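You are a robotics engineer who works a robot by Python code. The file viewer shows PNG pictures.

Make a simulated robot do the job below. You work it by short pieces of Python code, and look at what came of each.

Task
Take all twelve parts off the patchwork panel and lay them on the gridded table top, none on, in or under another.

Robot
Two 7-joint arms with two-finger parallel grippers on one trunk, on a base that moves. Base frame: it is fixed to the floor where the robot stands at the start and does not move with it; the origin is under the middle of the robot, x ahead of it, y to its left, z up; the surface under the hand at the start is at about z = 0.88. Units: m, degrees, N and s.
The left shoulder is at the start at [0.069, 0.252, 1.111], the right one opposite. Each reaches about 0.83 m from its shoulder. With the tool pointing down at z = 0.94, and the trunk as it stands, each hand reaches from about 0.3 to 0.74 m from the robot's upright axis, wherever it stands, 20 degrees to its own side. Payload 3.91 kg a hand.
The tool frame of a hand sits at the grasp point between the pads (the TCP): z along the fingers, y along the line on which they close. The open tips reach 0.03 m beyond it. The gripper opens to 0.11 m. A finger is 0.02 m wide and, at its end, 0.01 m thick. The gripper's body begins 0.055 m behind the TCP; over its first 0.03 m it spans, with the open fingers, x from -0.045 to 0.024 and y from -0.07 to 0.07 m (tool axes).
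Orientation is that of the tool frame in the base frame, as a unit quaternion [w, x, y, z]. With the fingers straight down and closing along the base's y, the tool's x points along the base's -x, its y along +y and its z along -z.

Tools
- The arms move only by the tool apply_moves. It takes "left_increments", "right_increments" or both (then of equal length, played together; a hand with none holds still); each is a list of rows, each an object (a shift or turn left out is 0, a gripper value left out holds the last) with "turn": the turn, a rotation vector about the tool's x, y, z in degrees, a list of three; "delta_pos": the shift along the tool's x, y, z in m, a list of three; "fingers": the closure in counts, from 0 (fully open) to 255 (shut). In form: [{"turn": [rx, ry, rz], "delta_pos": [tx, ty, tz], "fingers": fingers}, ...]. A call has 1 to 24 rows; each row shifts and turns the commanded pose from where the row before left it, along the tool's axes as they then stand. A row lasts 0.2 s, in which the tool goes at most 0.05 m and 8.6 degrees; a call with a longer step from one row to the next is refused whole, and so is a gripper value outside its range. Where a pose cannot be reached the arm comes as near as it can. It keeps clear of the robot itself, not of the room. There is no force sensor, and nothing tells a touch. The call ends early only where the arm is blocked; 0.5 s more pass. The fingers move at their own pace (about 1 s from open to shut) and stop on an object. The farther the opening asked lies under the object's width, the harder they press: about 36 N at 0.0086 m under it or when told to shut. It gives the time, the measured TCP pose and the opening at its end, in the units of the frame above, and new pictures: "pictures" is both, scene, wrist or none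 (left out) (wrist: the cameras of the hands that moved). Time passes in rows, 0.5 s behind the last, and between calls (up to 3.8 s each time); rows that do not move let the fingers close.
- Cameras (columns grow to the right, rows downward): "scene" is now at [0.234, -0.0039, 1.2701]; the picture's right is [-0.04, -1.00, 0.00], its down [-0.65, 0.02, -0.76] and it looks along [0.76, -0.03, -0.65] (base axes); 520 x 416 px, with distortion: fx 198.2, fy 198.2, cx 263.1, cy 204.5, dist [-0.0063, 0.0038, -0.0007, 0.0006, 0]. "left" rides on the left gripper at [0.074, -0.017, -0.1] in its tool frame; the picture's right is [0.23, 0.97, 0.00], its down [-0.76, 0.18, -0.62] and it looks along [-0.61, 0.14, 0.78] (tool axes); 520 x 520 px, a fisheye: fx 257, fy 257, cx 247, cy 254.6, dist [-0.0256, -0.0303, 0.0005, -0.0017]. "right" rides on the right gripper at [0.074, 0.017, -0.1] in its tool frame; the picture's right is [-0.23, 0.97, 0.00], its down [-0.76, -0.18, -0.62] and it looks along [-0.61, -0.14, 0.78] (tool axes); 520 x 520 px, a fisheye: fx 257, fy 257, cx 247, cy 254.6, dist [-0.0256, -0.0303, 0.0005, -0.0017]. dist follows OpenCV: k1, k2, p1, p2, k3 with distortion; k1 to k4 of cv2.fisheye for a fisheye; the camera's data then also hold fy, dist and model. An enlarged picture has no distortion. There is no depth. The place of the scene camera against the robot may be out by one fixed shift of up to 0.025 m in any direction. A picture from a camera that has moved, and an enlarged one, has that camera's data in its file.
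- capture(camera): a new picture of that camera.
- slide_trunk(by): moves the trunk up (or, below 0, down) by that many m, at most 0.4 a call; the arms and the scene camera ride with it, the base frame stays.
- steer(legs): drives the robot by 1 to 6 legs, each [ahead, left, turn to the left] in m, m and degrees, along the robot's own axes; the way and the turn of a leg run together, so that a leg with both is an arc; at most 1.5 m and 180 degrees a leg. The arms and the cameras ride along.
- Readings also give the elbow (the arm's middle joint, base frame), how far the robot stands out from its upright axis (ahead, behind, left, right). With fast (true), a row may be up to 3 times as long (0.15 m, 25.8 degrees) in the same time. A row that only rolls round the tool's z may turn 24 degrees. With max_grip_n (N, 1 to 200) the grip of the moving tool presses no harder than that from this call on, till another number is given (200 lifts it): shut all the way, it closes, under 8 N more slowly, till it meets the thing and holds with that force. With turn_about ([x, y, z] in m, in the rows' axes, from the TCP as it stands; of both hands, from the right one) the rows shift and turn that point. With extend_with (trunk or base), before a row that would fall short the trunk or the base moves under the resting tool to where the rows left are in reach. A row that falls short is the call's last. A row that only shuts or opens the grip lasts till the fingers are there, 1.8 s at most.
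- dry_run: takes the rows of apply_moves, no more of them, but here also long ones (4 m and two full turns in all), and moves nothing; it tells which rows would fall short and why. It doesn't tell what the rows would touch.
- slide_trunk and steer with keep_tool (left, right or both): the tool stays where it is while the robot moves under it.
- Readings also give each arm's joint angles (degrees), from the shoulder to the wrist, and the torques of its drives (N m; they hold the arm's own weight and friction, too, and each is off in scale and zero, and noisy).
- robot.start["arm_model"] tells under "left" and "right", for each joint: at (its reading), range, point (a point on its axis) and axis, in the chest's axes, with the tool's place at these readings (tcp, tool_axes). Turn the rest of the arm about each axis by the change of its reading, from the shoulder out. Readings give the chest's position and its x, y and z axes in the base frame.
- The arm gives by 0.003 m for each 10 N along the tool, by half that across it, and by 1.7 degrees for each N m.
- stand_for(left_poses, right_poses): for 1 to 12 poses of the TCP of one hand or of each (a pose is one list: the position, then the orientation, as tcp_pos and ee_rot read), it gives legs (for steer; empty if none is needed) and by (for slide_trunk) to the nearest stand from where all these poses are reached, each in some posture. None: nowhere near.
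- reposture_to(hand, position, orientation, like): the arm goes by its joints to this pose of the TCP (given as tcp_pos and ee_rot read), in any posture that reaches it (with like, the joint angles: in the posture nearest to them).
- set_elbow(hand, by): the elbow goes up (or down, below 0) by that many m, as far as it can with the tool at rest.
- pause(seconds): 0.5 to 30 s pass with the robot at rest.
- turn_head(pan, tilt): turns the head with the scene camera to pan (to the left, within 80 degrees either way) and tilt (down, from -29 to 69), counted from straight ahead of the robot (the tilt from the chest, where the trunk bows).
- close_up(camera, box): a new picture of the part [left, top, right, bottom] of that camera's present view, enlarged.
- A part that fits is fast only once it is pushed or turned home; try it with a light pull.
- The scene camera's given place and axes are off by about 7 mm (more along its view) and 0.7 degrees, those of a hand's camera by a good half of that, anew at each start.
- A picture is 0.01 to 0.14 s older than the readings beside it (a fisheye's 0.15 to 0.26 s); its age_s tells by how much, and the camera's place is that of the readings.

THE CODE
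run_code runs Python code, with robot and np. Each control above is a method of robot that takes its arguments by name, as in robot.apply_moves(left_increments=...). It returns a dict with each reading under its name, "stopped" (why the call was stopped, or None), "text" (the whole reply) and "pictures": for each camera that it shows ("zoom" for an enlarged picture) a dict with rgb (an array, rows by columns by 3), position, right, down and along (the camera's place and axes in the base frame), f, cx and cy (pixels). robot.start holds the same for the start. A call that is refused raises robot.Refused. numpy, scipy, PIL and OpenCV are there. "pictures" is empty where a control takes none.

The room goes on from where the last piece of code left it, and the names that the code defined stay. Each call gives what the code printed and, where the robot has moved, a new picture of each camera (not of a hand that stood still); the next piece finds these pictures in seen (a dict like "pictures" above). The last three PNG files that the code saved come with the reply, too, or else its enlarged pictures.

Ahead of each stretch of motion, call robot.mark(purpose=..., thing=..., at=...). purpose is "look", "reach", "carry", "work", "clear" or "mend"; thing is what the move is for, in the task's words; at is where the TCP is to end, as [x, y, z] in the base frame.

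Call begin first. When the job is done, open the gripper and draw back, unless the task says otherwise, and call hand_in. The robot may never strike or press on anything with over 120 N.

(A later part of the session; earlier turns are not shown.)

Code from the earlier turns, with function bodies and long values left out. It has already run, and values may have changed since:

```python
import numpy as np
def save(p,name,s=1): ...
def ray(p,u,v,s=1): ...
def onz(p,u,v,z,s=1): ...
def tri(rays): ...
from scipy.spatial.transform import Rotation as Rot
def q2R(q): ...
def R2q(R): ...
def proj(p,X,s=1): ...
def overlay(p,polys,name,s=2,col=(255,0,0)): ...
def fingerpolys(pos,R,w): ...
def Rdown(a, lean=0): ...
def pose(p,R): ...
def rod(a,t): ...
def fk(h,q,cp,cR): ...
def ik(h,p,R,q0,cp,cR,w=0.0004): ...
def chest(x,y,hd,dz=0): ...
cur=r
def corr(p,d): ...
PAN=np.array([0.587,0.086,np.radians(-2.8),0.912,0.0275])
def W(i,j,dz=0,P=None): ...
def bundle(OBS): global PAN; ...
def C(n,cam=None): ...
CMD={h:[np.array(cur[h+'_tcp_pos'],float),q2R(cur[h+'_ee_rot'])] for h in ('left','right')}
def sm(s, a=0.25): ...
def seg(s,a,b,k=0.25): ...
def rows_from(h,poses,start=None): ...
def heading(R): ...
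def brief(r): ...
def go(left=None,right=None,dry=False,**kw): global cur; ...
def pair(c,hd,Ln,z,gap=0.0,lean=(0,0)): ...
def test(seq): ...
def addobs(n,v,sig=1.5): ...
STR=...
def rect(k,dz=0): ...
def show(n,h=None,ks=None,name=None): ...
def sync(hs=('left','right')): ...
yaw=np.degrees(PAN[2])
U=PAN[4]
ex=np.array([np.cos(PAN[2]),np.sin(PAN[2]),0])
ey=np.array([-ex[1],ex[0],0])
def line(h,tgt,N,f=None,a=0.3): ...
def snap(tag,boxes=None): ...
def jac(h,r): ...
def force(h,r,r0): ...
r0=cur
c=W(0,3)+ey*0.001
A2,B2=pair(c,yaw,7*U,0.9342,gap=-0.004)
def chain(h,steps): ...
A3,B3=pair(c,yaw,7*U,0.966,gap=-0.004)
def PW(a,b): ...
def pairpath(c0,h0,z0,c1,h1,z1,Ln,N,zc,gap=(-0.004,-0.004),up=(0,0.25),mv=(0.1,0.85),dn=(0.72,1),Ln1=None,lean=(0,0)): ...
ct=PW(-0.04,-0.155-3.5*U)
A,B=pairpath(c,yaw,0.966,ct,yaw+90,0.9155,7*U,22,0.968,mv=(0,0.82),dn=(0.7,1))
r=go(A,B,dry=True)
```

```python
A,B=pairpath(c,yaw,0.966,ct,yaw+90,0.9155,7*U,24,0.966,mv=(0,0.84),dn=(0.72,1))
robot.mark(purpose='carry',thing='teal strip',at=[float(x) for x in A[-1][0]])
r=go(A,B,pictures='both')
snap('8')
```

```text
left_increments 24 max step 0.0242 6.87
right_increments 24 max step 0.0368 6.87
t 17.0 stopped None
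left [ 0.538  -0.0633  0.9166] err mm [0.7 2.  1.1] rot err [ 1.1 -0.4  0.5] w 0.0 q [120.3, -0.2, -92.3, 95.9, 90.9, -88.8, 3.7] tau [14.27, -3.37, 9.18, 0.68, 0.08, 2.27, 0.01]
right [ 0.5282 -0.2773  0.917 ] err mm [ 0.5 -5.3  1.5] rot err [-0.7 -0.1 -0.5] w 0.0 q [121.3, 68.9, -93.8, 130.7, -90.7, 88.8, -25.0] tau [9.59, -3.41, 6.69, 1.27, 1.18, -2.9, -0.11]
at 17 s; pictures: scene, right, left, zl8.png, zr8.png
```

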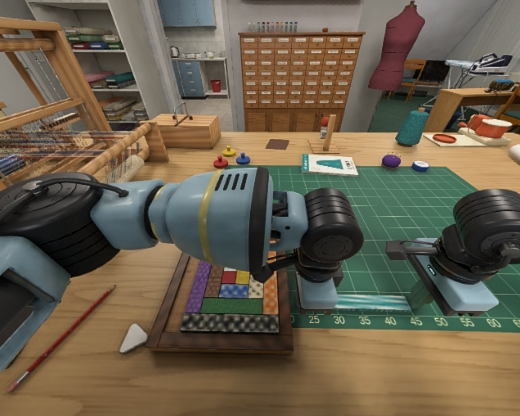

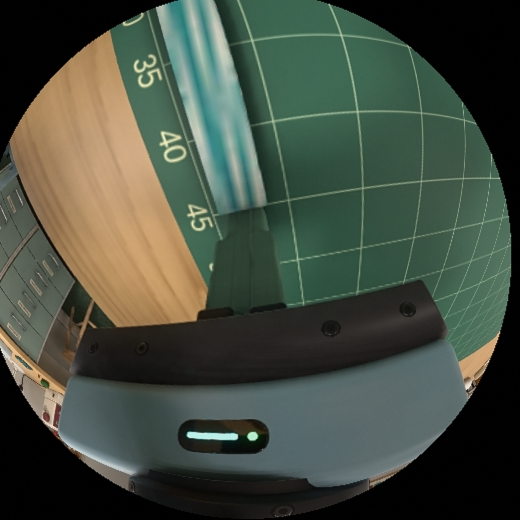

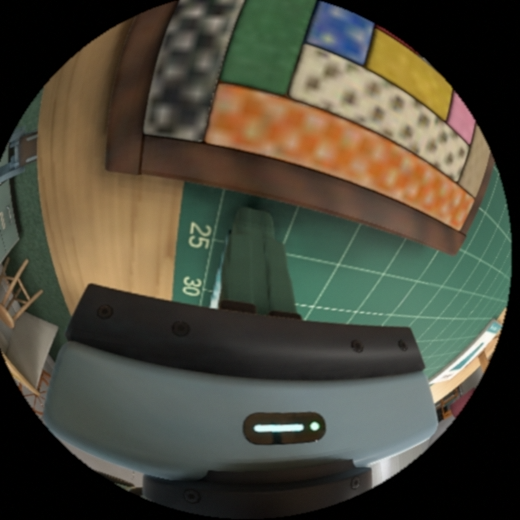

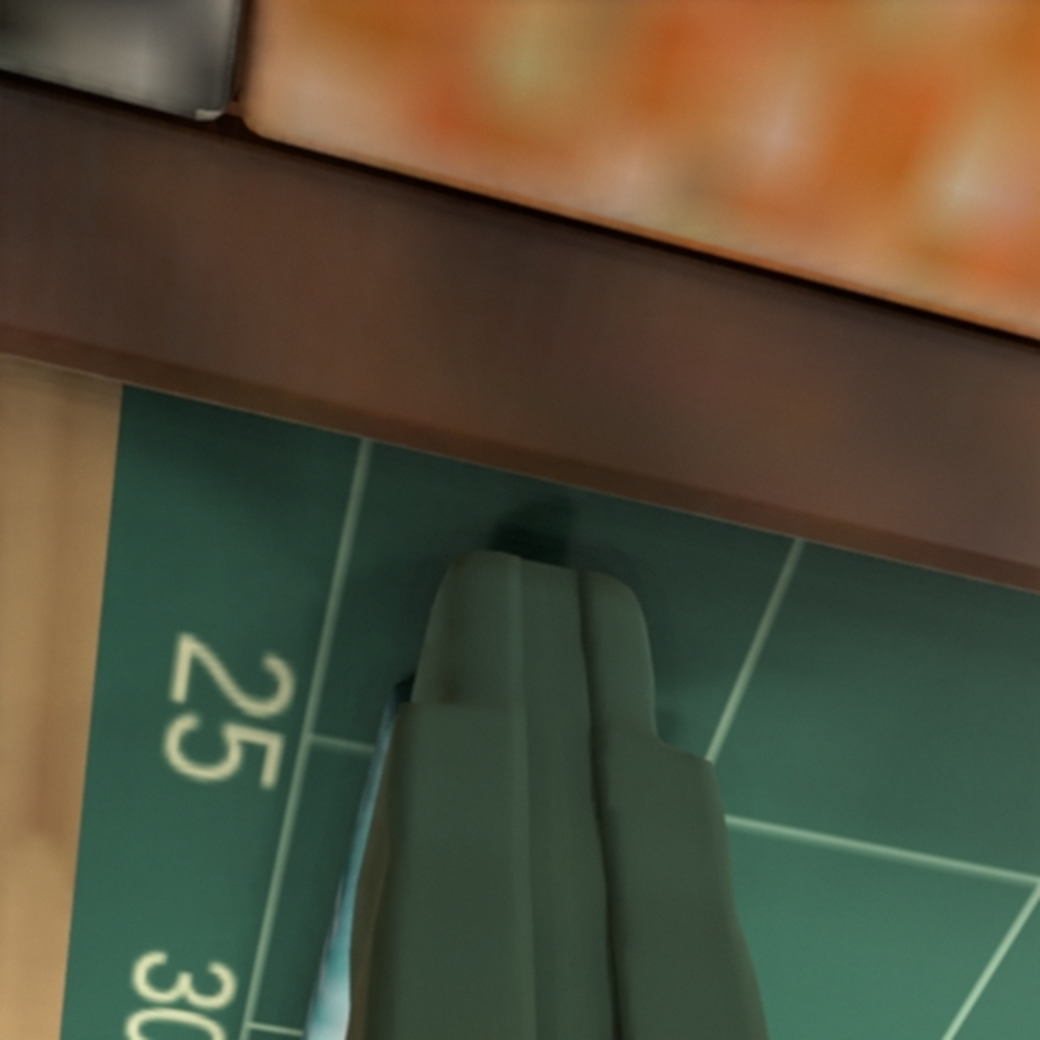

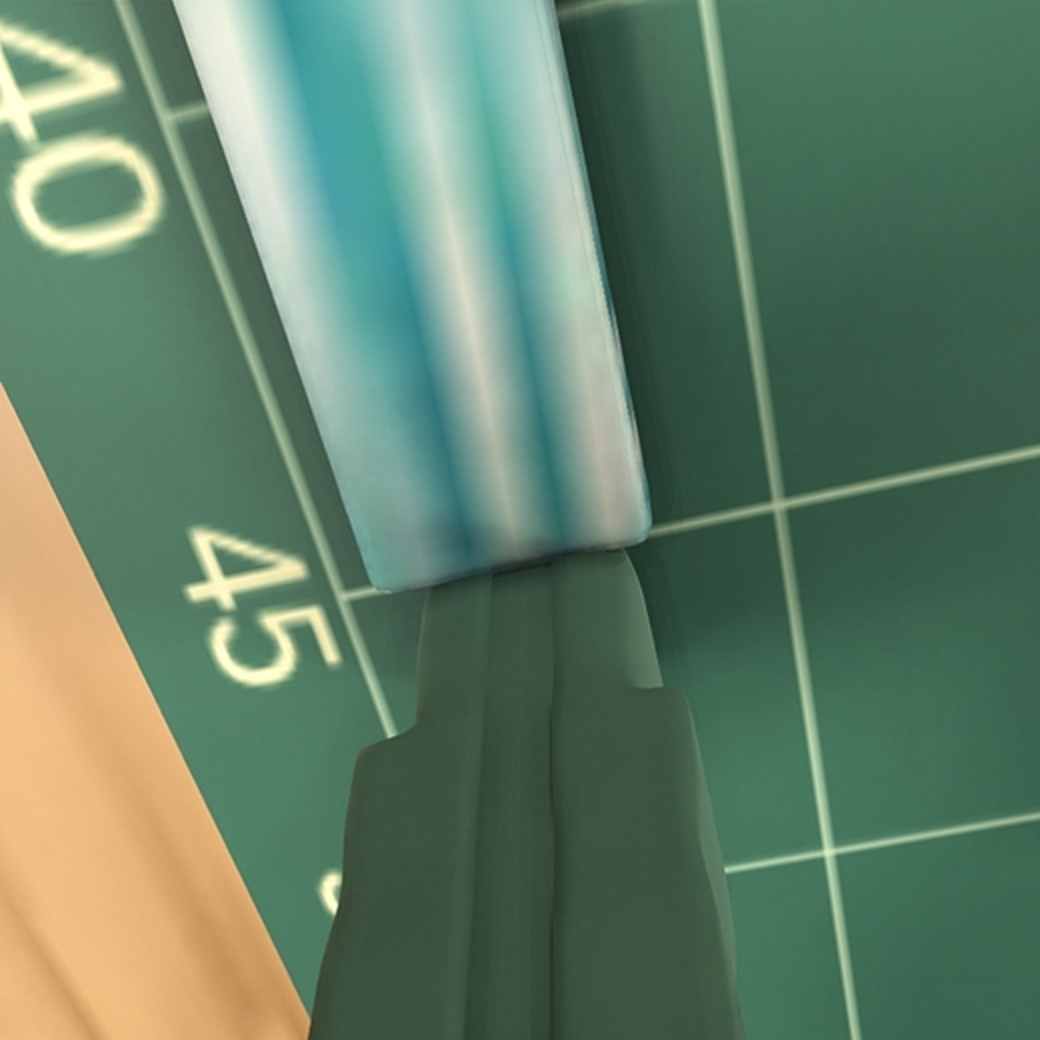

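```python
class KF:
    # error of my record of the commanded pose: [dp, dtheta]
    def __init__(s,p): s.p=np.array(p,float);s.x=np.zeros(6);s.P=np.diag([.0007]*3+[np.radians(.25)]*3)**2
    def move(s,p):
        d=np.array(p)-s.p;F=np.eye(6);F[:3,3:]=-np.array([[0,-d[2],d[1]],[d[2],0,-d[0]],[-d[1],d[0],0]])
        s.x=F@s.x;s.P=F@s.P@F.T+np.diag([.00008]*3+[np.radians(.01)]*3)**2;s.p=np.array(p,float)
    def meas(s,e,H,sig):
        S_=H@s.P@H.T+np.diag(np.array(sig)**2);K=s.P@H.T@np.linalg.inv(S_);s.x=s.x+K@(H@e-H@s.x);s.P=s.P-K@H@s.P
def upd(k,p,e,mode,hd=0):
    k.move(p);I=np.eye(6);sp,sr=.0007,np.radians(.22)
    d=np.array([np.cos(np.radians(hd)),np.sin(np.radians(hd)),0]);n=np.array([-d[1],d[0],0])
    if mode=='free': k.meas(e,I,[sp]*3+[sr]*3)
    else: k.meas(e,np.array([np.r_[n,0,0,0],np.r_[0,0,0,d],I[5]]),[.001,sr,sr*1.3])
KFs={'left':KF([.7036,.1601,.975]),'right':KF([.4755,.1697,.9751])}
hist={'left':[([.698,.16,.936],[-.9,.4,.4,0,0,.5],'free',0),([.691,.161,.934],[3.5,-.5,2,-.1,-1.1,.6],'p',yaw),([.691,.161,.966],[1.6,-1.9,-.5,0,-1,.6],'p',yaw),([.5373,-.0653,.9155],[.7,2,1.1,1.1,-.4,.5],'p',yaw+90)],
'right':[([.478,.17,.936],[.4,-1.5,0,-.1,-.5,-.2],'free',0),([.485,.171,.934],[-4.2,-1.1,1.8,0,.6,0],'p',yaw),([.485,.171,.966],[-4.8,-.2,-.8,.4,.8,0],'p',yaw),([.5277,-.272,.9155],[.5,-5.3,1.5,-.7,-.1,-.5],'p',yaw+90)]}
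for h in hist:
    for p,e,m,hd in hist[h]: upd(KFs[h],p,np.r_[np.array(e[:3])/1000,np.radians(e[3:])],m,hd)
def absorb(h):
    k=KFs[h];k.move(CMD[h][0]);print(h,'absorb',np.round(k.x[:3]*1000,1),np.round(np.degrees(k.x[3:]),2))
    CMD[h]=[CMD[h][0]+k.x[:3],Rot.from_rotvec(k.x[3:]).as_matrix()@CMD[h][1]];k.x[:]=0;k.p=CMD[h][0].copy()
def learn(mode,hs=('left','right')):
    for h in hs:
        e=np.r_[np.array(cur[h+'_tcp_pos'])-CMD[h][0],Rot.from_matrix(q2R(cur[h+'_ee_rot'])@CMD[h][1].T).as_rotvec()]
        upd(KFs[h],CMD[h][0],e,mode,heading(CMD[h][1]))
for h in CMD: absorb(h)
def nextpick(c0,h0,L0,z0,c1,h1,L1,N,z1=0.9360,zc=0.962,lean=(0,0),g=0.0035,**kw):
    a,b=pair(c0,h0,L0,z0+0.001,gap=g,lean=lean)
    A=line('left',a,2);B=line('right',b,2)
    A2,B2=pairpath(c0,h0,z0+0.001,c1,h1,z1,L0,N,zc,gap=(g,g),Ln1=L1,lean=lean,**kw)
    A+=A2;B+=B2
    for gg in (0.001,-0.002,-0.004):
        a,b=pair(c1,h1,L1,z1,gap=gg,lean=lean);A.append(a);B.append(b)
    return A,B
cb=W(-3,-.5)
A,B=nextpick(ct,yaw+90,7*U,0.9155,cb,yaw+90,6*U,16,up=(0,0.3),mv=(0.17,0.82),dn=(0.72,1))
for a,b in zip(A,B): print(a[0],b[0])
r=go(A,B,dry=True)
```

```text
left absorb [ 1.  -1.3 -0.1] [ 0.   -0.11  0.4 ]
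right absorb [ 0.  -0.8 -0.1] [ 0.04 -0.24 -0.07]
[ 0.538  -0.0622  0.9159] [ 0.5276 -0.2762  0.916 ]
[ 0.5376 -0.0578  0.9165] [ 0.5274 -0.2795  0.9165]
[ 0.5376 -0.0578  0.9206] [ 0.5274 -0.2795  0.9206]
[ 0.5376 -0.0578  0.9329] [ 0.5274 -0.2795  0.9329]
[ 0.5376 -0.0574  0.9487] [ 0.5273 -0.2791  0.9487]
[ 0.5365 -0.0503  0.9594] [ 0.5263 -0.271   0.9594]
[ 0.5342 -0.0339  0.962 ] [ 0.524  -0.2526  0.962 ]
[ 0.5304 -0.0083  0.962 ] [ 0.5204 -0.2239  0.962 ]
[0.5256 0.0246 0.962 ] [ 0.5158 -0.187   0.962 ]
[0.5207 0.0581 0.962 ] [ 0.5111 -0.1494  0.962 ]
[0.5158 0.0916 0.962 ] [ 0.5064 -0.1118  0.962 ]
[0.5111 0.1238 0.962 ] [ 0.5019 -0.0756  0.962 ]
[0.5076 0.1479 0.962 ] [ 0.4985 -0.0485  0.962 ]
[0.5054 0.1628 0.9614] [ 0.4964 -0.0318  0.9614]
[0.5046 0.1685 0.9561] [ 0.4956 -0.0254  0.9561]
[0.5046 0.1686 0.9467] [ 0.4956 -0.0253  0.9467]
[0.5046 0.1686 0.9387] [ 0.4956 -0.0253  0.9387]
[0.5046 0.1686 0.936 ] [ 0.4956 -0.0253  0.936 ]
[0.5044 0.1661 0.936 ] [ 0.4957 -0.0228  0.936 ]
[0.5043 0.1631 0.936 ] [ 0.4958 -0.0198  0.936 ]
[0.5042 0.1611 0.936 ] [ 0.4959 -0.0178  0.936 ]
left_increments 21 max step 0.0338 0.21
right_increments 21 max step 0.0379 0.13
every row is in reach
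at 17 s; pictures: scene
```

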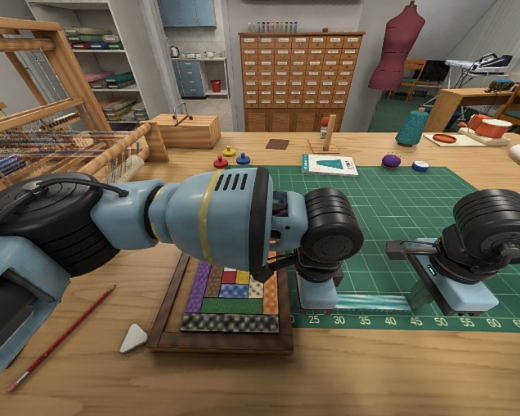

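```python
def run_pick(A,B,prev,name,k=5):
    robot.mark(purpose='reach',thing=name+' strip',at=[float(x) for x in A[-1][0]])
    r=go(A,B,pictures='both');learn('p')
    for h in CMD: absorb(h)
    d=np.linalg.norm(np.array(r['left_tcp_pos'])-r['right_tcp_pos']);print('tcp distance',d,'cmd',np.linalg.norm(CMD['left'][0]-CMD['right'][0]))
    return r
r=run_pick(A,B,'teal','black')
snap('9')
```

```text
left_increments 21 max step 0.0338 0.21
right_increments 21 max step 0.0379 0.13
t 21.4 stopped None
left [0.5045 0.1652 0.9372] err mm [0.3 4.1 1.2] rot err [0.7 0.1 0.1] w 0.0 q [121.6, 41.3, -89.1, 131.6, 93.2, -91.4, -2.4] tau [13.88, -3.92, 7.86, -0.22, 0.2, 2.42, 0.03]
right [ 0.4941 -0.0217  0.9353] err mm [-1.8 -3.9 -0.7] rot err [-0.4  0.1 -0.3] w 0.0 q [125.8, 21.6, -93.2, 123.3, -85.0, 86.4, 14.5] tau [15.38, -2.54, 8.88, -1.69, -0.99, -2.74, -0.05]
left absorb [ 0.  -0.   0.2] [0.   0.05 0.01]
right absorb [-0.4 -0.  -0. ] [ 0.    0.02 -0.05]
tcp distance 0.18719877136348947 cmd 0.17908549202849097
at 21 s; pictures: scene, right, left, zl9.png, zr9.png
```

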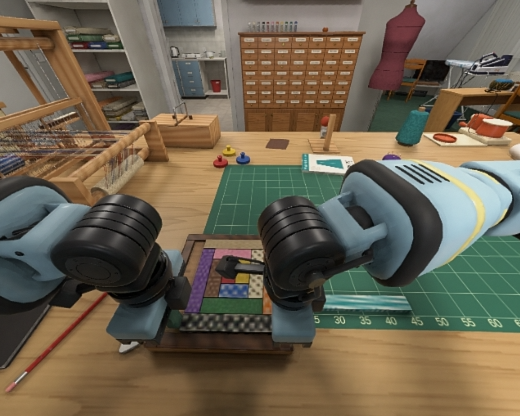

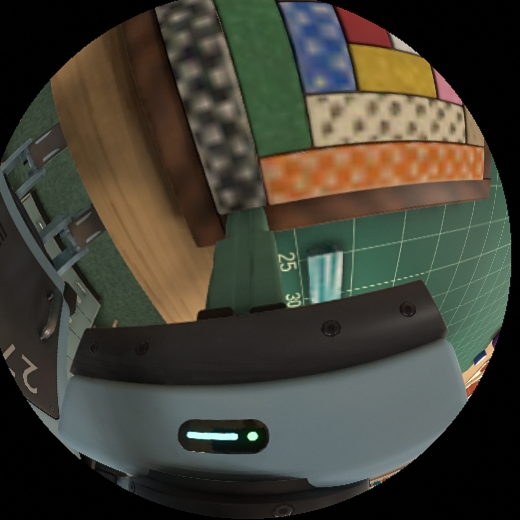

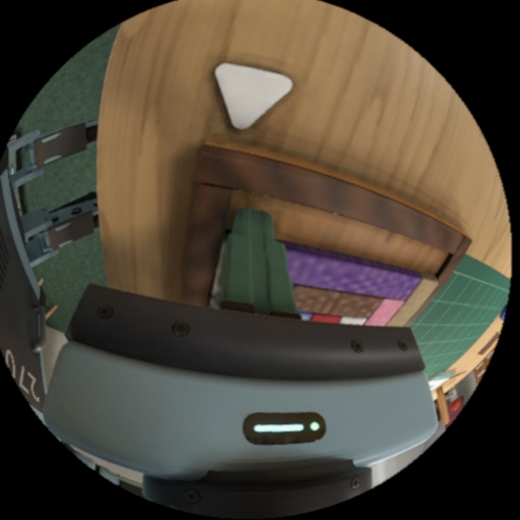

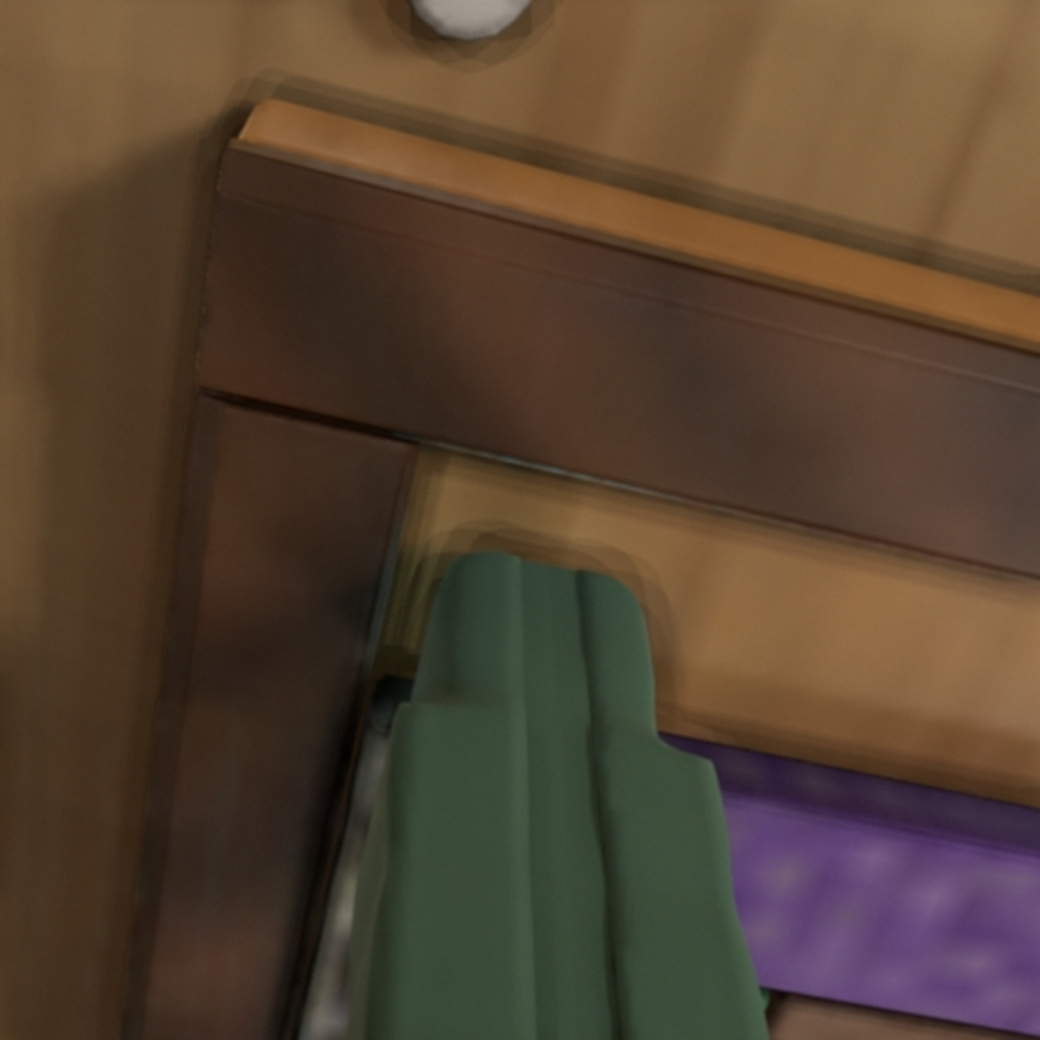

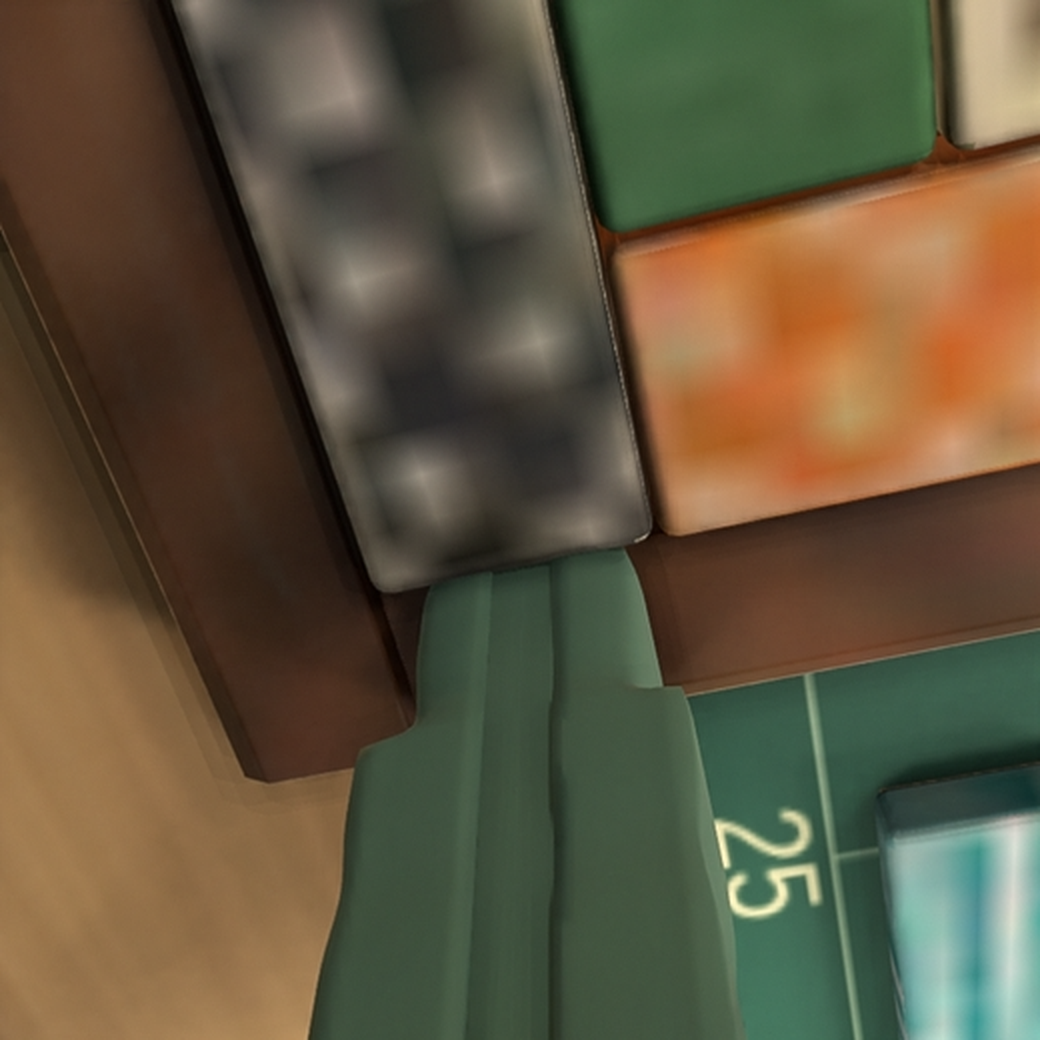

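```python
def carry(name,c0,h0,c1,h1,Ln,N,z0=0.936,z1=0.916,zc=0.964,lean=(0,0),up=(0,0.25),mv=(0.17,0.84),dn=(0.74,1)):
    A,B=pairpath(c0,h0,z0,c1,h1,z1,Ln,N,zc,up=up,mv=mv,dn=dn,lean=lean)
    d=go(A,B,dry=True)
    assert 'every row is in reach' in d['text']
    robot.mark(purpose='carry',thing=name+' strip',at=[float(x) for x in A[-1][0]])
    r=go(A,B,pictures='both');learn('p')
    for h in CMD: absorb(h)
    return r
cb1=PW(0.003,-0.155-3*U)
r=carry('black',cb,yaw+90,cb1,yaw+90,6*U,20,up=(0,0.28),mv=(0.2,0.82),dn=(0.72,1))
```

```text
left_increments 20 max step 0.0299 0.05
right_increments 20 max step 0.0299 0.05
every row is in reach
left_increments 20 max step 0.0299 0.05
right_increments 20 max step 0.0299 0.05
t 25.7 stopped None
left [ 0.5817 -0.0628  0.9168] err mm [1.4 4.5 0.8] rot err [ 1.1 -0.   0.2] w 0.0 q [121.0, -0.7, -92.4, 87.1, 91.9, -88.8, -4.9] tau [15.35, -4.29, 9.33, 0.95, 0.48, 2.56, 0.01]
right [ 0.5726 -0.2486  0.9158] err mm [ 0.6 -2.4 -0.2] rot err [-0.6  0.  -0.5] w 0.0 q [122.0, 59.9, -93.8, 121.9, -89.8, 88.7, -24.7] tau [12.61, -3.99, 8.48, 0.95, 1.08, -2.76, -0.13]
left absorb [ 0.3 -0.1  0. ] [0.   0.   0.05]
right absorb [ 0. -0.  0.] [-0.   -0.01 -0.02]
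at 26 s; pictures: scene, right, left
```

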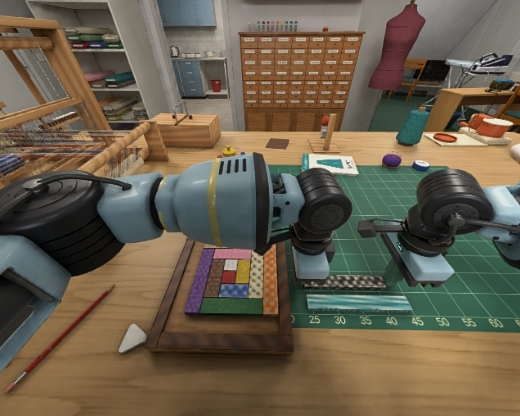

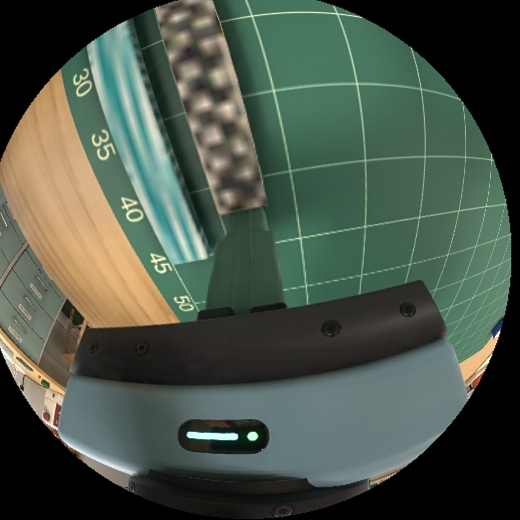

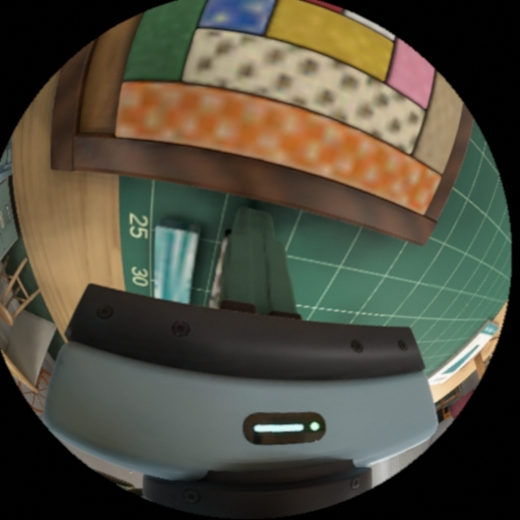

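```python
def pairpath(c0,h0,z0,c1,h1,z1,Ln,N,zc,gap=(-0.004,-0.004),up=(0,0.25),mv=(0.1,0.85),dn=(0.72,1),Ln1=None,lean=(0,0),ramp=0.25):
    A=[];B=[];c0=np.array(c0)[:2];c1=np.array(c1)[:2];Ln1=Ln if Ln1 is None else Ln1
    for k in range(1,N+1):
        s=k/N;m=seg(s,*mv,ramp)
        z=z0+(zc-z0)*seg(s,*up,0.4)+(z1-zc)*seg(s,*dn,0.4)
        a,b=pair(c0+(c1-c0)*m,h0+(h1-h0)*m,Ln+(Ln1-Ln)*m,z,gap=gap[0]+(gap[1]-gap[0])*m,lean=lean);A.append(a);B.append(b)
    return A,B
ON=set(STR)-{'teal','black'}
PLACED={'teal':(-0.04,-0.155-3.5*U,U,7*U),'black':(0.003,-0.155-3*U,U,6*U)}
def hmap(P,skip=()):
    d=P[:,:2]-PAN[:2];a=d@ex[:2];b=d@ey[:2];H=np.full(len(P),0.8825)
    m=np.maximum(abs(a),abs(b));H[m<0.12]=0.907;H[m<3.5*U+0.001]=0.902;H[m<.5*U]=0.9122
    for k in ON:
        if k in skip: continue
        i0,i1,j0,j1=STR[k];H[(a>i0*U)&(a<i1*U)&(b>j0*U)&(b<j1*U)]=0.9122
    for k,(ca,cb_,la,lb) in PLACED.items():
        if k in skip: continue
        H[(abs(a-ca)<la/2)&(abs(b-cb_)<lb/2)]=0.893
    return H
def clear(h,path,skip=(),m=0.002):
    g=np.array([[x,y,0.029] for x in np.linspace(-.01-m,.01+m,5) for y in np.linspace(-.01-m,.01+m,5)])
    prev=CMD[h];out=[]
    for P in path:
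        c_=[]
        for t in (.25,.5,.75,1):
            p=prev[0]+(P[0]-prev[0])*t;X=g@P[1].T+p;c_.append((X[:,2]-hmap(X,skip)).min())
        out.append(int(round(min(c_)*1000)));prev=P
    print(h,'tip clearance mm',out)
co=W(.5,-3)
A,B=nextpick(cb1,yaw+90,6*U,0.916,co,yaw,6*U,19,up=(0,0.25),mv=(0.13,0.87),dn=(0.78,1))
clear('left',A);clear('right',B)
r=go(A,B,dry=True)
```

```text
left tip clearance mm [-6, -5, 7, 13, 26, 40, 25, 26, 21, 21, 21, 21, 21, 21, 21, 21, 21, 22, 12, 3, 0, -5, -5, -5]
right tip clearance mm [-6, -5, 7, 13, 26, 30, 38, 40, 40, 40, 40, 40, 40, 50, 50, 26, 26, 23, 17, 8, 5, -5, -5, -5]
left_increments 24 max step 0.0177 8.53
right_increments 24 max step 0.0286 8.53
every row is in reach
at 26 s; pictures: scene
```

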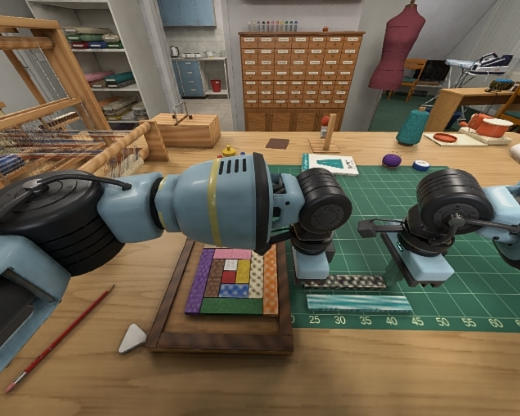

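```python
r=run_pick(A,B,'black','orange')
snap('10',dict(right=[165,130,325,290]))
```

```text
left_increments 24 max step 0.0177 8.53
right_increments 24 max step 0.0286 8.53
t 30.7 stopped None
left [ 0.6869 -0.0058  0.9357] err mm [ 3.3  0.8 -0.3] rot err [ 0.1 -0.6  0.1] w 0.0 q [120.1, 4.1, -89.1, 72.0, 90.3, -91.2, -114.7] tau [18.07, -2.34, 7.3, 3.03, 2.14, -0.8, 0.03]
right [0.5001 0.0023 0.9359] err mm [-4.6  0.6 -0.1] rot err [0.  0.7 0. ] w 0.0 q [127.3, 17.5, -95.3, 119.0, -83.6, 83.6, 103.5] tau [16.46, 4.34, 7.31, -3.22, -2.46, 0.53, -0.16]
left absorb [ 0.   0.2 -0.1] [ 0.03 -0.    0.01]
right absorb [0.  0.1 0. ] [-0.  0.  0.]
tcp distance 0.18697564012458945 cmd 0.1791100388992659
at 31 s; pictures: scene, right, left, zr10.png
```

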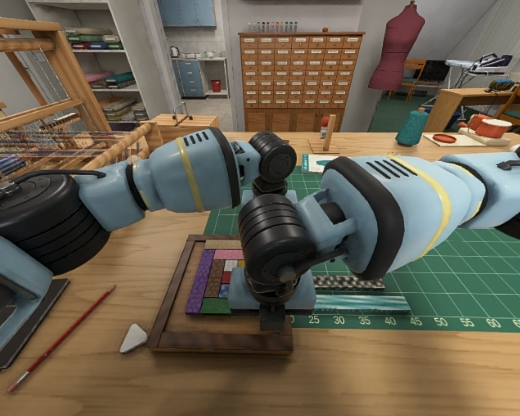

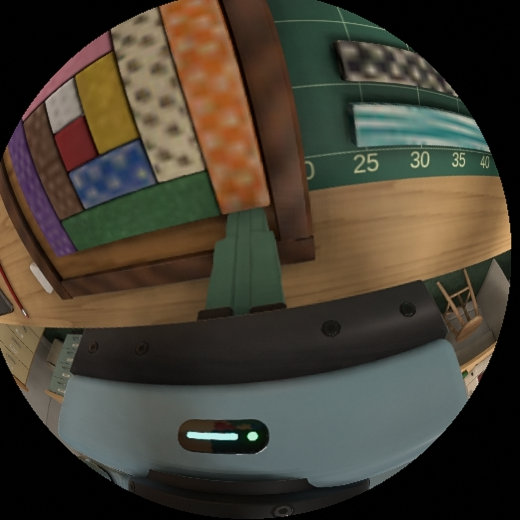

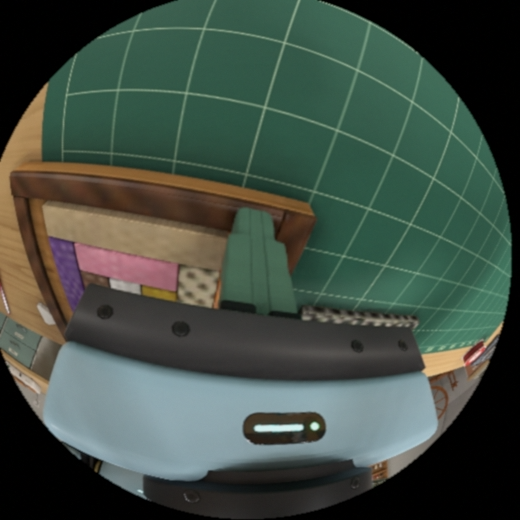

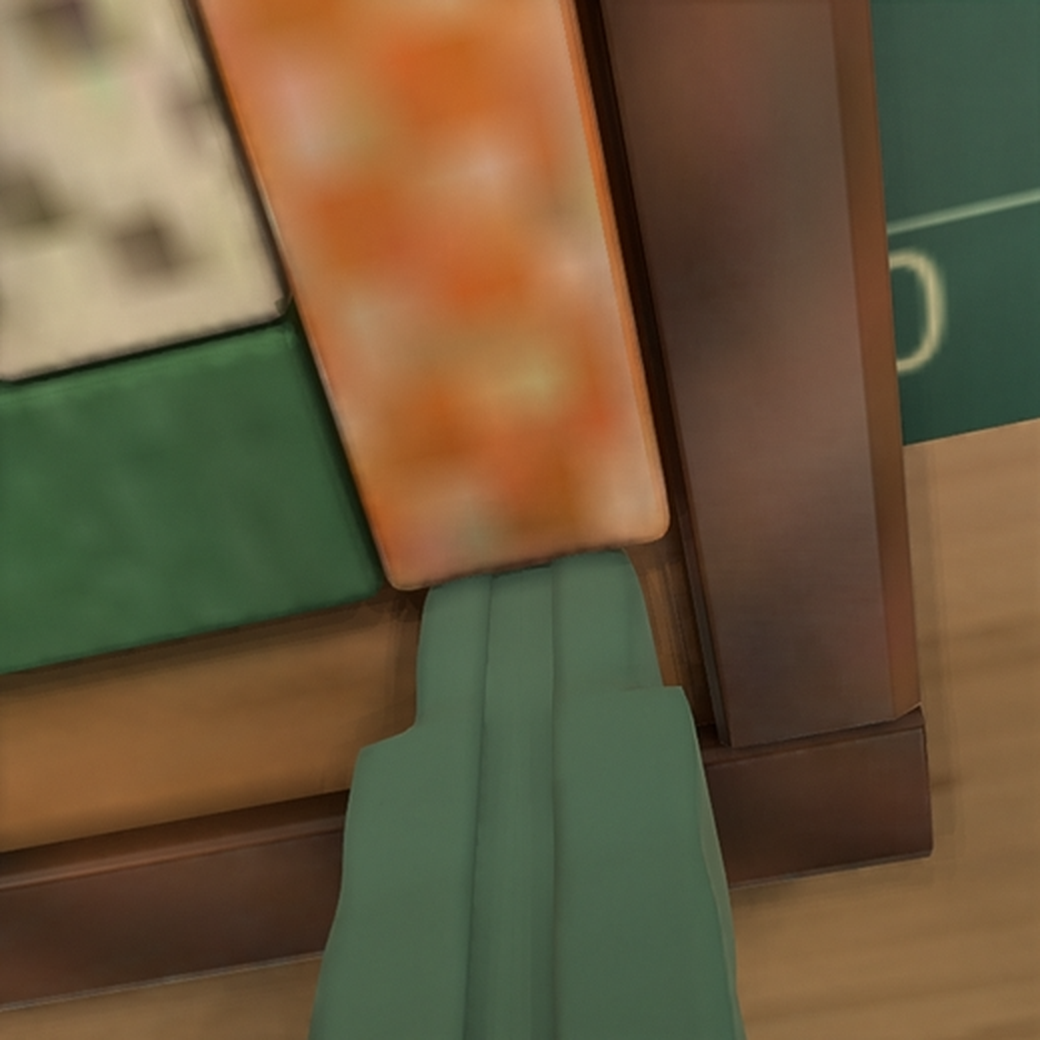

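```python
co1=PW(0.046,-0.155-3*U)
r=carry('orange',co,yaw,co1,yaw+90,6*U,24,up=(0,0.24),mv=(0.16,0.84),dn=(0.76,1))
ON.discard('orange');PLACED['orange']=(0.046,-0.155-3*U,U,6*U)
cn=W(3,0)
A,B=nextpick(co1,yaw+90,6*U,0.916,cn,yaw+90,5*U,15,z1=0.935,up=(0,0.3),mv=(0.17,0.8),dn=(0.72,1))
clear('left',A);clear('right',B)
d=go(A,B,dry=True)
```

```text
left_increments 24 max step 0.0136 7.35
right_increments 24 max step 0.0244 7.35
every row is in reach
left_increments 24 max step 0.0136 7.35
right_increments 24 max step 0.0244 7.35
t 36.0 stopped None
left [ 0.6233 -0.0647  0.9164] err mm [0.1 4.6 0.4] rot err [ 1.  -0.2 -0.3] w 0.0 q [120.2, -2.5, -92.1, 77.4, 91.2, -89.0, -13.1] tau [17.36, -4.17, 9.54, 1.0, 0.54, 2.13, 0.01]
right [ 0.6137 -0.251   0.9153] err mm [-1.2 -2.8 -0.7] rot err [-0.6  0.1 -0.3] w 0.0 q [122.2, 55.8, -94.6, 112.6, -89.5, 88.1, -30.2] tau [14.22, -5.23, 9.15, 0.72, 1.12, -2.65, -0.13]
left absorb [-0.1  0.  -0. ] [-0.   -0.03 -0.03]
right absorb [-0.3 -0.1 -0. ] [ 0.    0.01 -0.04]
left tip clearance mm [-6, -5, 7, 14, 28, 23, 25, 21, 21, 21, 21, 21, 21, 17, 16, 7, 4, -6, -6, -6]
right tip clearance mm [-6, -5, 7, 14, 28, 32, 39, 40, 40, 40, 40, 26, 26, 24, 16, 7, 4, -6, -6, -6]
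left_increments 20 max step 0.0321 0.02
right_increments 20 max step 0.036 0.02
every row is in reach
at 36 s; pictures: scene, right, left
```

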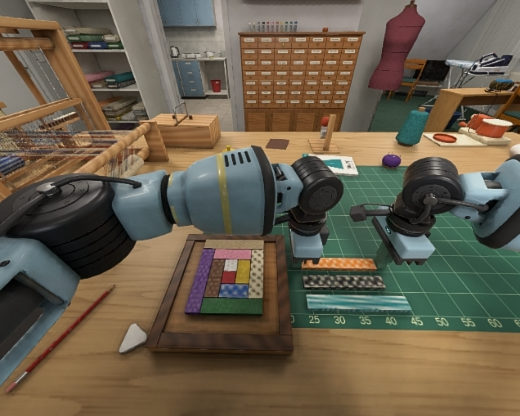

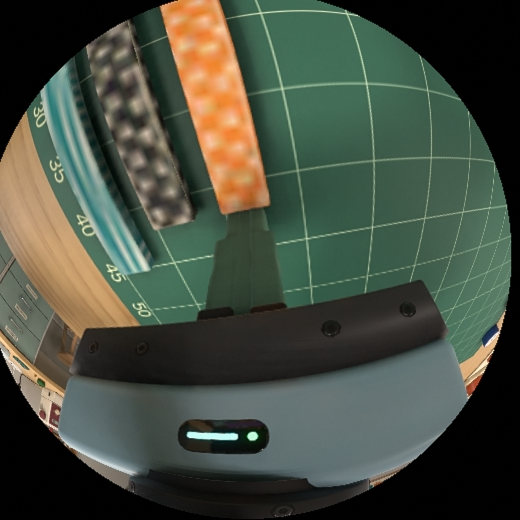

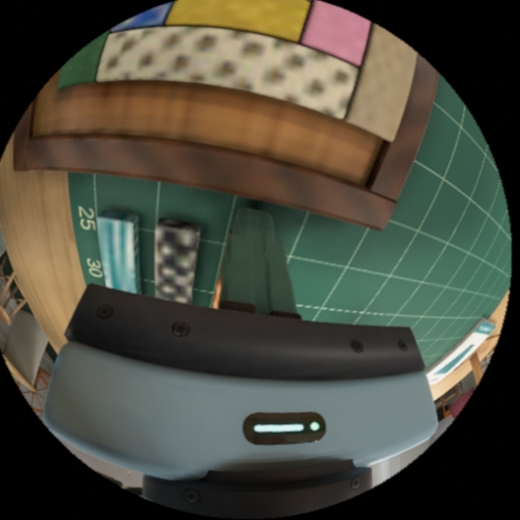

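```python
r=run_pick(A,B,'orange','tan')
snap('11',dict(right=[165,130,325,290]))
```

```text
left_increments 20 max step 0.0321 0.02
right_increments 20 max step 0.036 0.02
t 40.3 stopped None
left [0.6711 0.1572 0.9346] err mm [-0.   3.8 -0.4] rot err [ 0.6 -0.  -0.1] w 0.0 q [120.5, 30.7, -90.1, 94.5, 91.1, -91.2, -29.1] tau [17.38, -3.65, 9.38, 0.99, 1.01, 1.83, 0.03]
right [ 0.6631 -0.0025  0.9337] err mm [-1.  -4.8 -1.3] rot err [-0.5  0.  -0.1] w 0.0 q [122.6, 13.8, -92.8, 85.2, -86.4, 88.9, -15.8] tau [19.37, -4.34, 9.35, -0.31, 0.38, -2.48, -0.11]
left absorb [-0.  0.  0.] [ 0.    0.   -0.01]
right absorb [-0.1 -0.   0. ] [-0. -0. -0.]
tcp distance 0.15990278296515043 cmd 0.15125532635462713
at 40 s; pictures: scene, right, left, zr11.png
```

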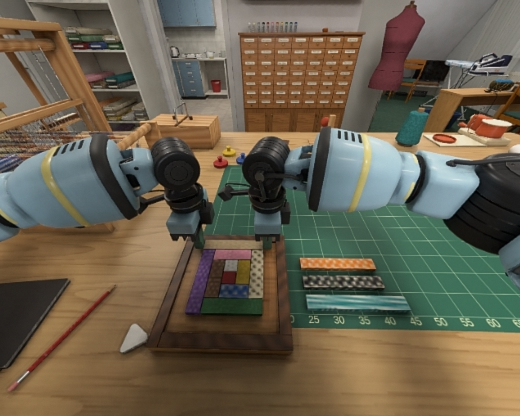

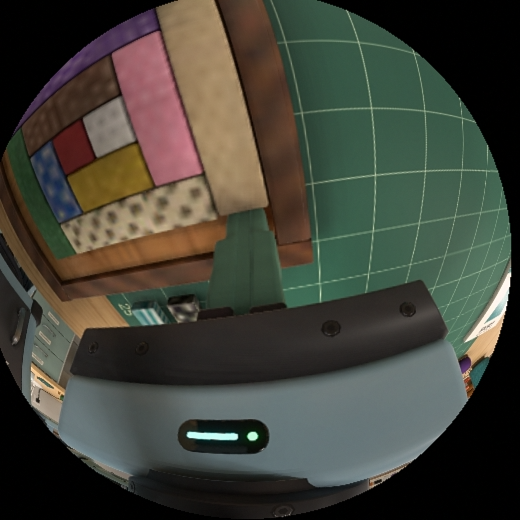

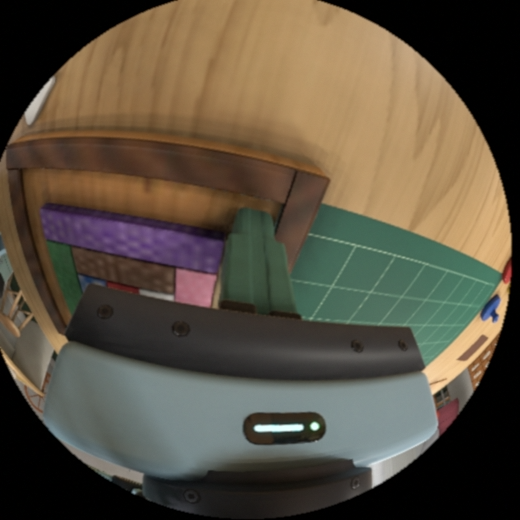

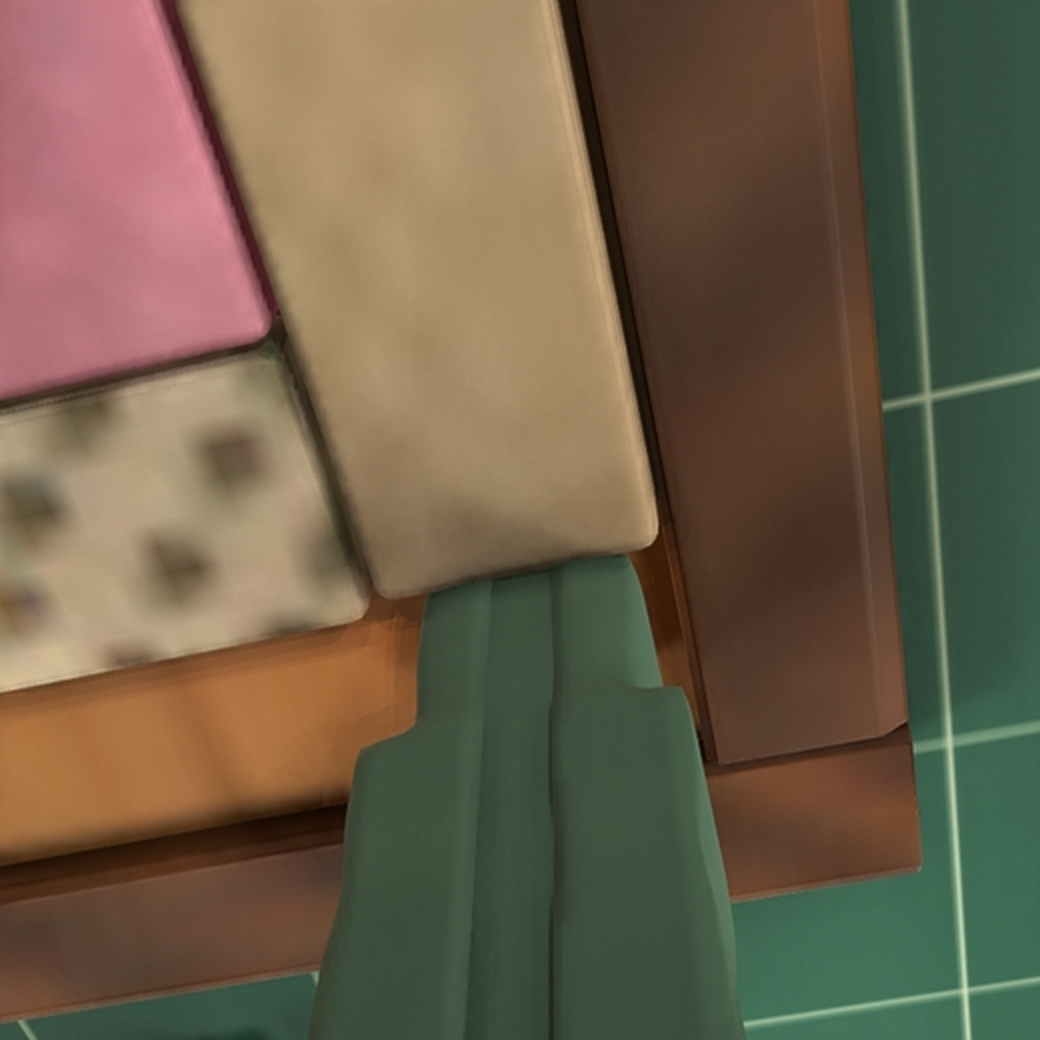

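```python
cn1=PW(0.198,-0.02)
A,B=pairpath(cn,yaw+90,0.935,cn1,yaw+90,0.9152,5*U,16,0.962,up=(0,0.35),mv=(0.25,0.75),dn=(0.62,1))
cp=np.array(cur['chest position']);cR=np.array(cur['chest axes']).T
for h,P in (('left',A),('right',B)):
    print(h,ik(h,P[-1][0],P[-1][1],np.array(cur[h+'_joint angles']),cp,cR)[:3])
r=carry('tan',cn,yaw+90,cn1,yaw+90,5*U,16,z0=0.935,z1=0.9152,zc=0.962,up=(0,0.35),mv=(0.25,0.75),dn=(0.62,1))
ON.discard('tan');PLACED['tan']=(0.198,-0.02,U,5*U)
cpu=W(0,2)
A,B=nextpick(cn1,yaw+90,5*U,0.9152,cpu,yaw,5*U,19,z1=0.935,up=(0,0.25),mv=(0.13,0.87),dn=(0.78,1))
clear('left',A);clear('right',B)
d=go(A,B,dry=True)
```

```text
left (array([121.589 ,  12.2812, -97.4082,  55.3929,  96.0826, -85.9001, -50.079 ]), np.float64(6.788227866555212e-07), np.float64(0.0004171862474052508))
right (array([121.848 ,   3.3018, -98.6287,  49.3913, -82.2278,  85.5444, -41.6422]), np.float64(1.1429830557611933e-06), np.float64(0.0005445487608124773))
left_increments 16 max step 0.0194 0.01
right_increments 16 max step 0.0194 0.0
every row is in reach
left_increments 16 max step 0.0194 0.01
right_increments 16 max step 0.0194 0.0
t 43.8 stopped None
left [0.7843 0.1311 0.9156] err mm [-0.2  3.   0.4] rot err [ 0.7 -0.1  0.1] w 0.0 q [118.5, 12.5, -89.9, 55.3, 88.9, -90.1, -50.0] tau [21.06, -4.7, 7.53, 2.78, 1.54, 1.22, 0.03]
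right [ 0.7785 -0.0255  0.9145] err mm [ 1.  -2.5 -0.7] rot err [-0.7  0.1 -0.3] w 0.0 q [119.8, 3.7, -92.9, 49.4, -88.0, 88.8, -41.4] tau [21.65, -5.33, 7.69, 0.87, 1.29, -1.87, -0.1]
left absorb [-0.1  0.   0. ] [-0.   -0.01  0.01]
right absorb [ 0.2 -0.1 -0. ] [ 0.    0.01 -0.02]
left tip clearance mm [-7, -6, 6, 12, 26, 40, 49, 50, 50, 50, 50, 50, 50, 26, 26, 26, 26, 24, 17, 7, 4, -6, -6, -6]
right tip clearance mm [-7, -6, 6, 12, 26, 32, 38, 50, 26, 21, 21, 21, 21, 21, 21, 21, 21, 17, 17, 7, 4, -6, -6, -6]
left_increments 24 max step 0.016 8.53
right_increments 24 max step 0.0325 8.53
every row is in reach
at 44 s; pictures: scene, right, left
```

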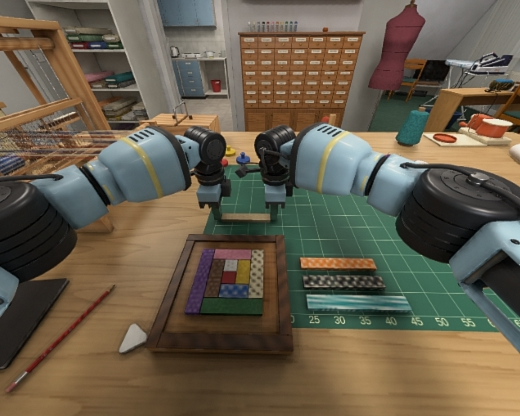

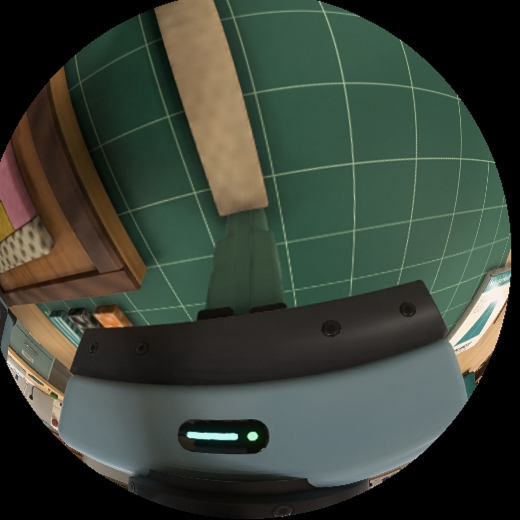

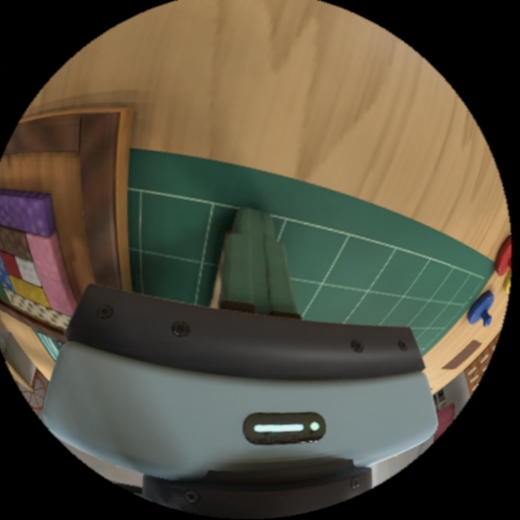

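```python
r=run_pick(A,B,'tan','purple')
snap('12',dict(right=[165,130,325,290]))
```

```text
left_increments 24 max step 0.016 8.53
right_increments 24 max step 0.0325 8.53
t 48.9 stopped None
left [0.6652 0.1335 0.9358] err mm [ 2.9 -0.3  0.8] rot err [-0.  -0.7  0.1] w 0.0 q [119.3, 28.2, -88.4, 95.0, 90.0, -91.5, -115.9] tau [16.65, -0.72, 6.95, 2.86, 1.95, -0.84, 0.03]
right [0.5076 0.1414 0.9351] err mm [-3.6  0.6  0.1] rot err [0.  0.7 0.4] w 0.0 q [126.6, -6.3, -94.7, 94.2, -82.0, 83.8, 102.1] tau [16.81, 6.66, 6.95, -3.27, -2.37, 0.46, -0.15]
left absorb [-0. -0. -0.] [0.   0.   0.01]
right absorb [-0.1  0.1 -0. ] [-0.    0.    0.02]
tcp distance 0.1577994296567639 cmd 0.15129929242196022
at 49 s; pictures: scene, right, left, zr12.png
```

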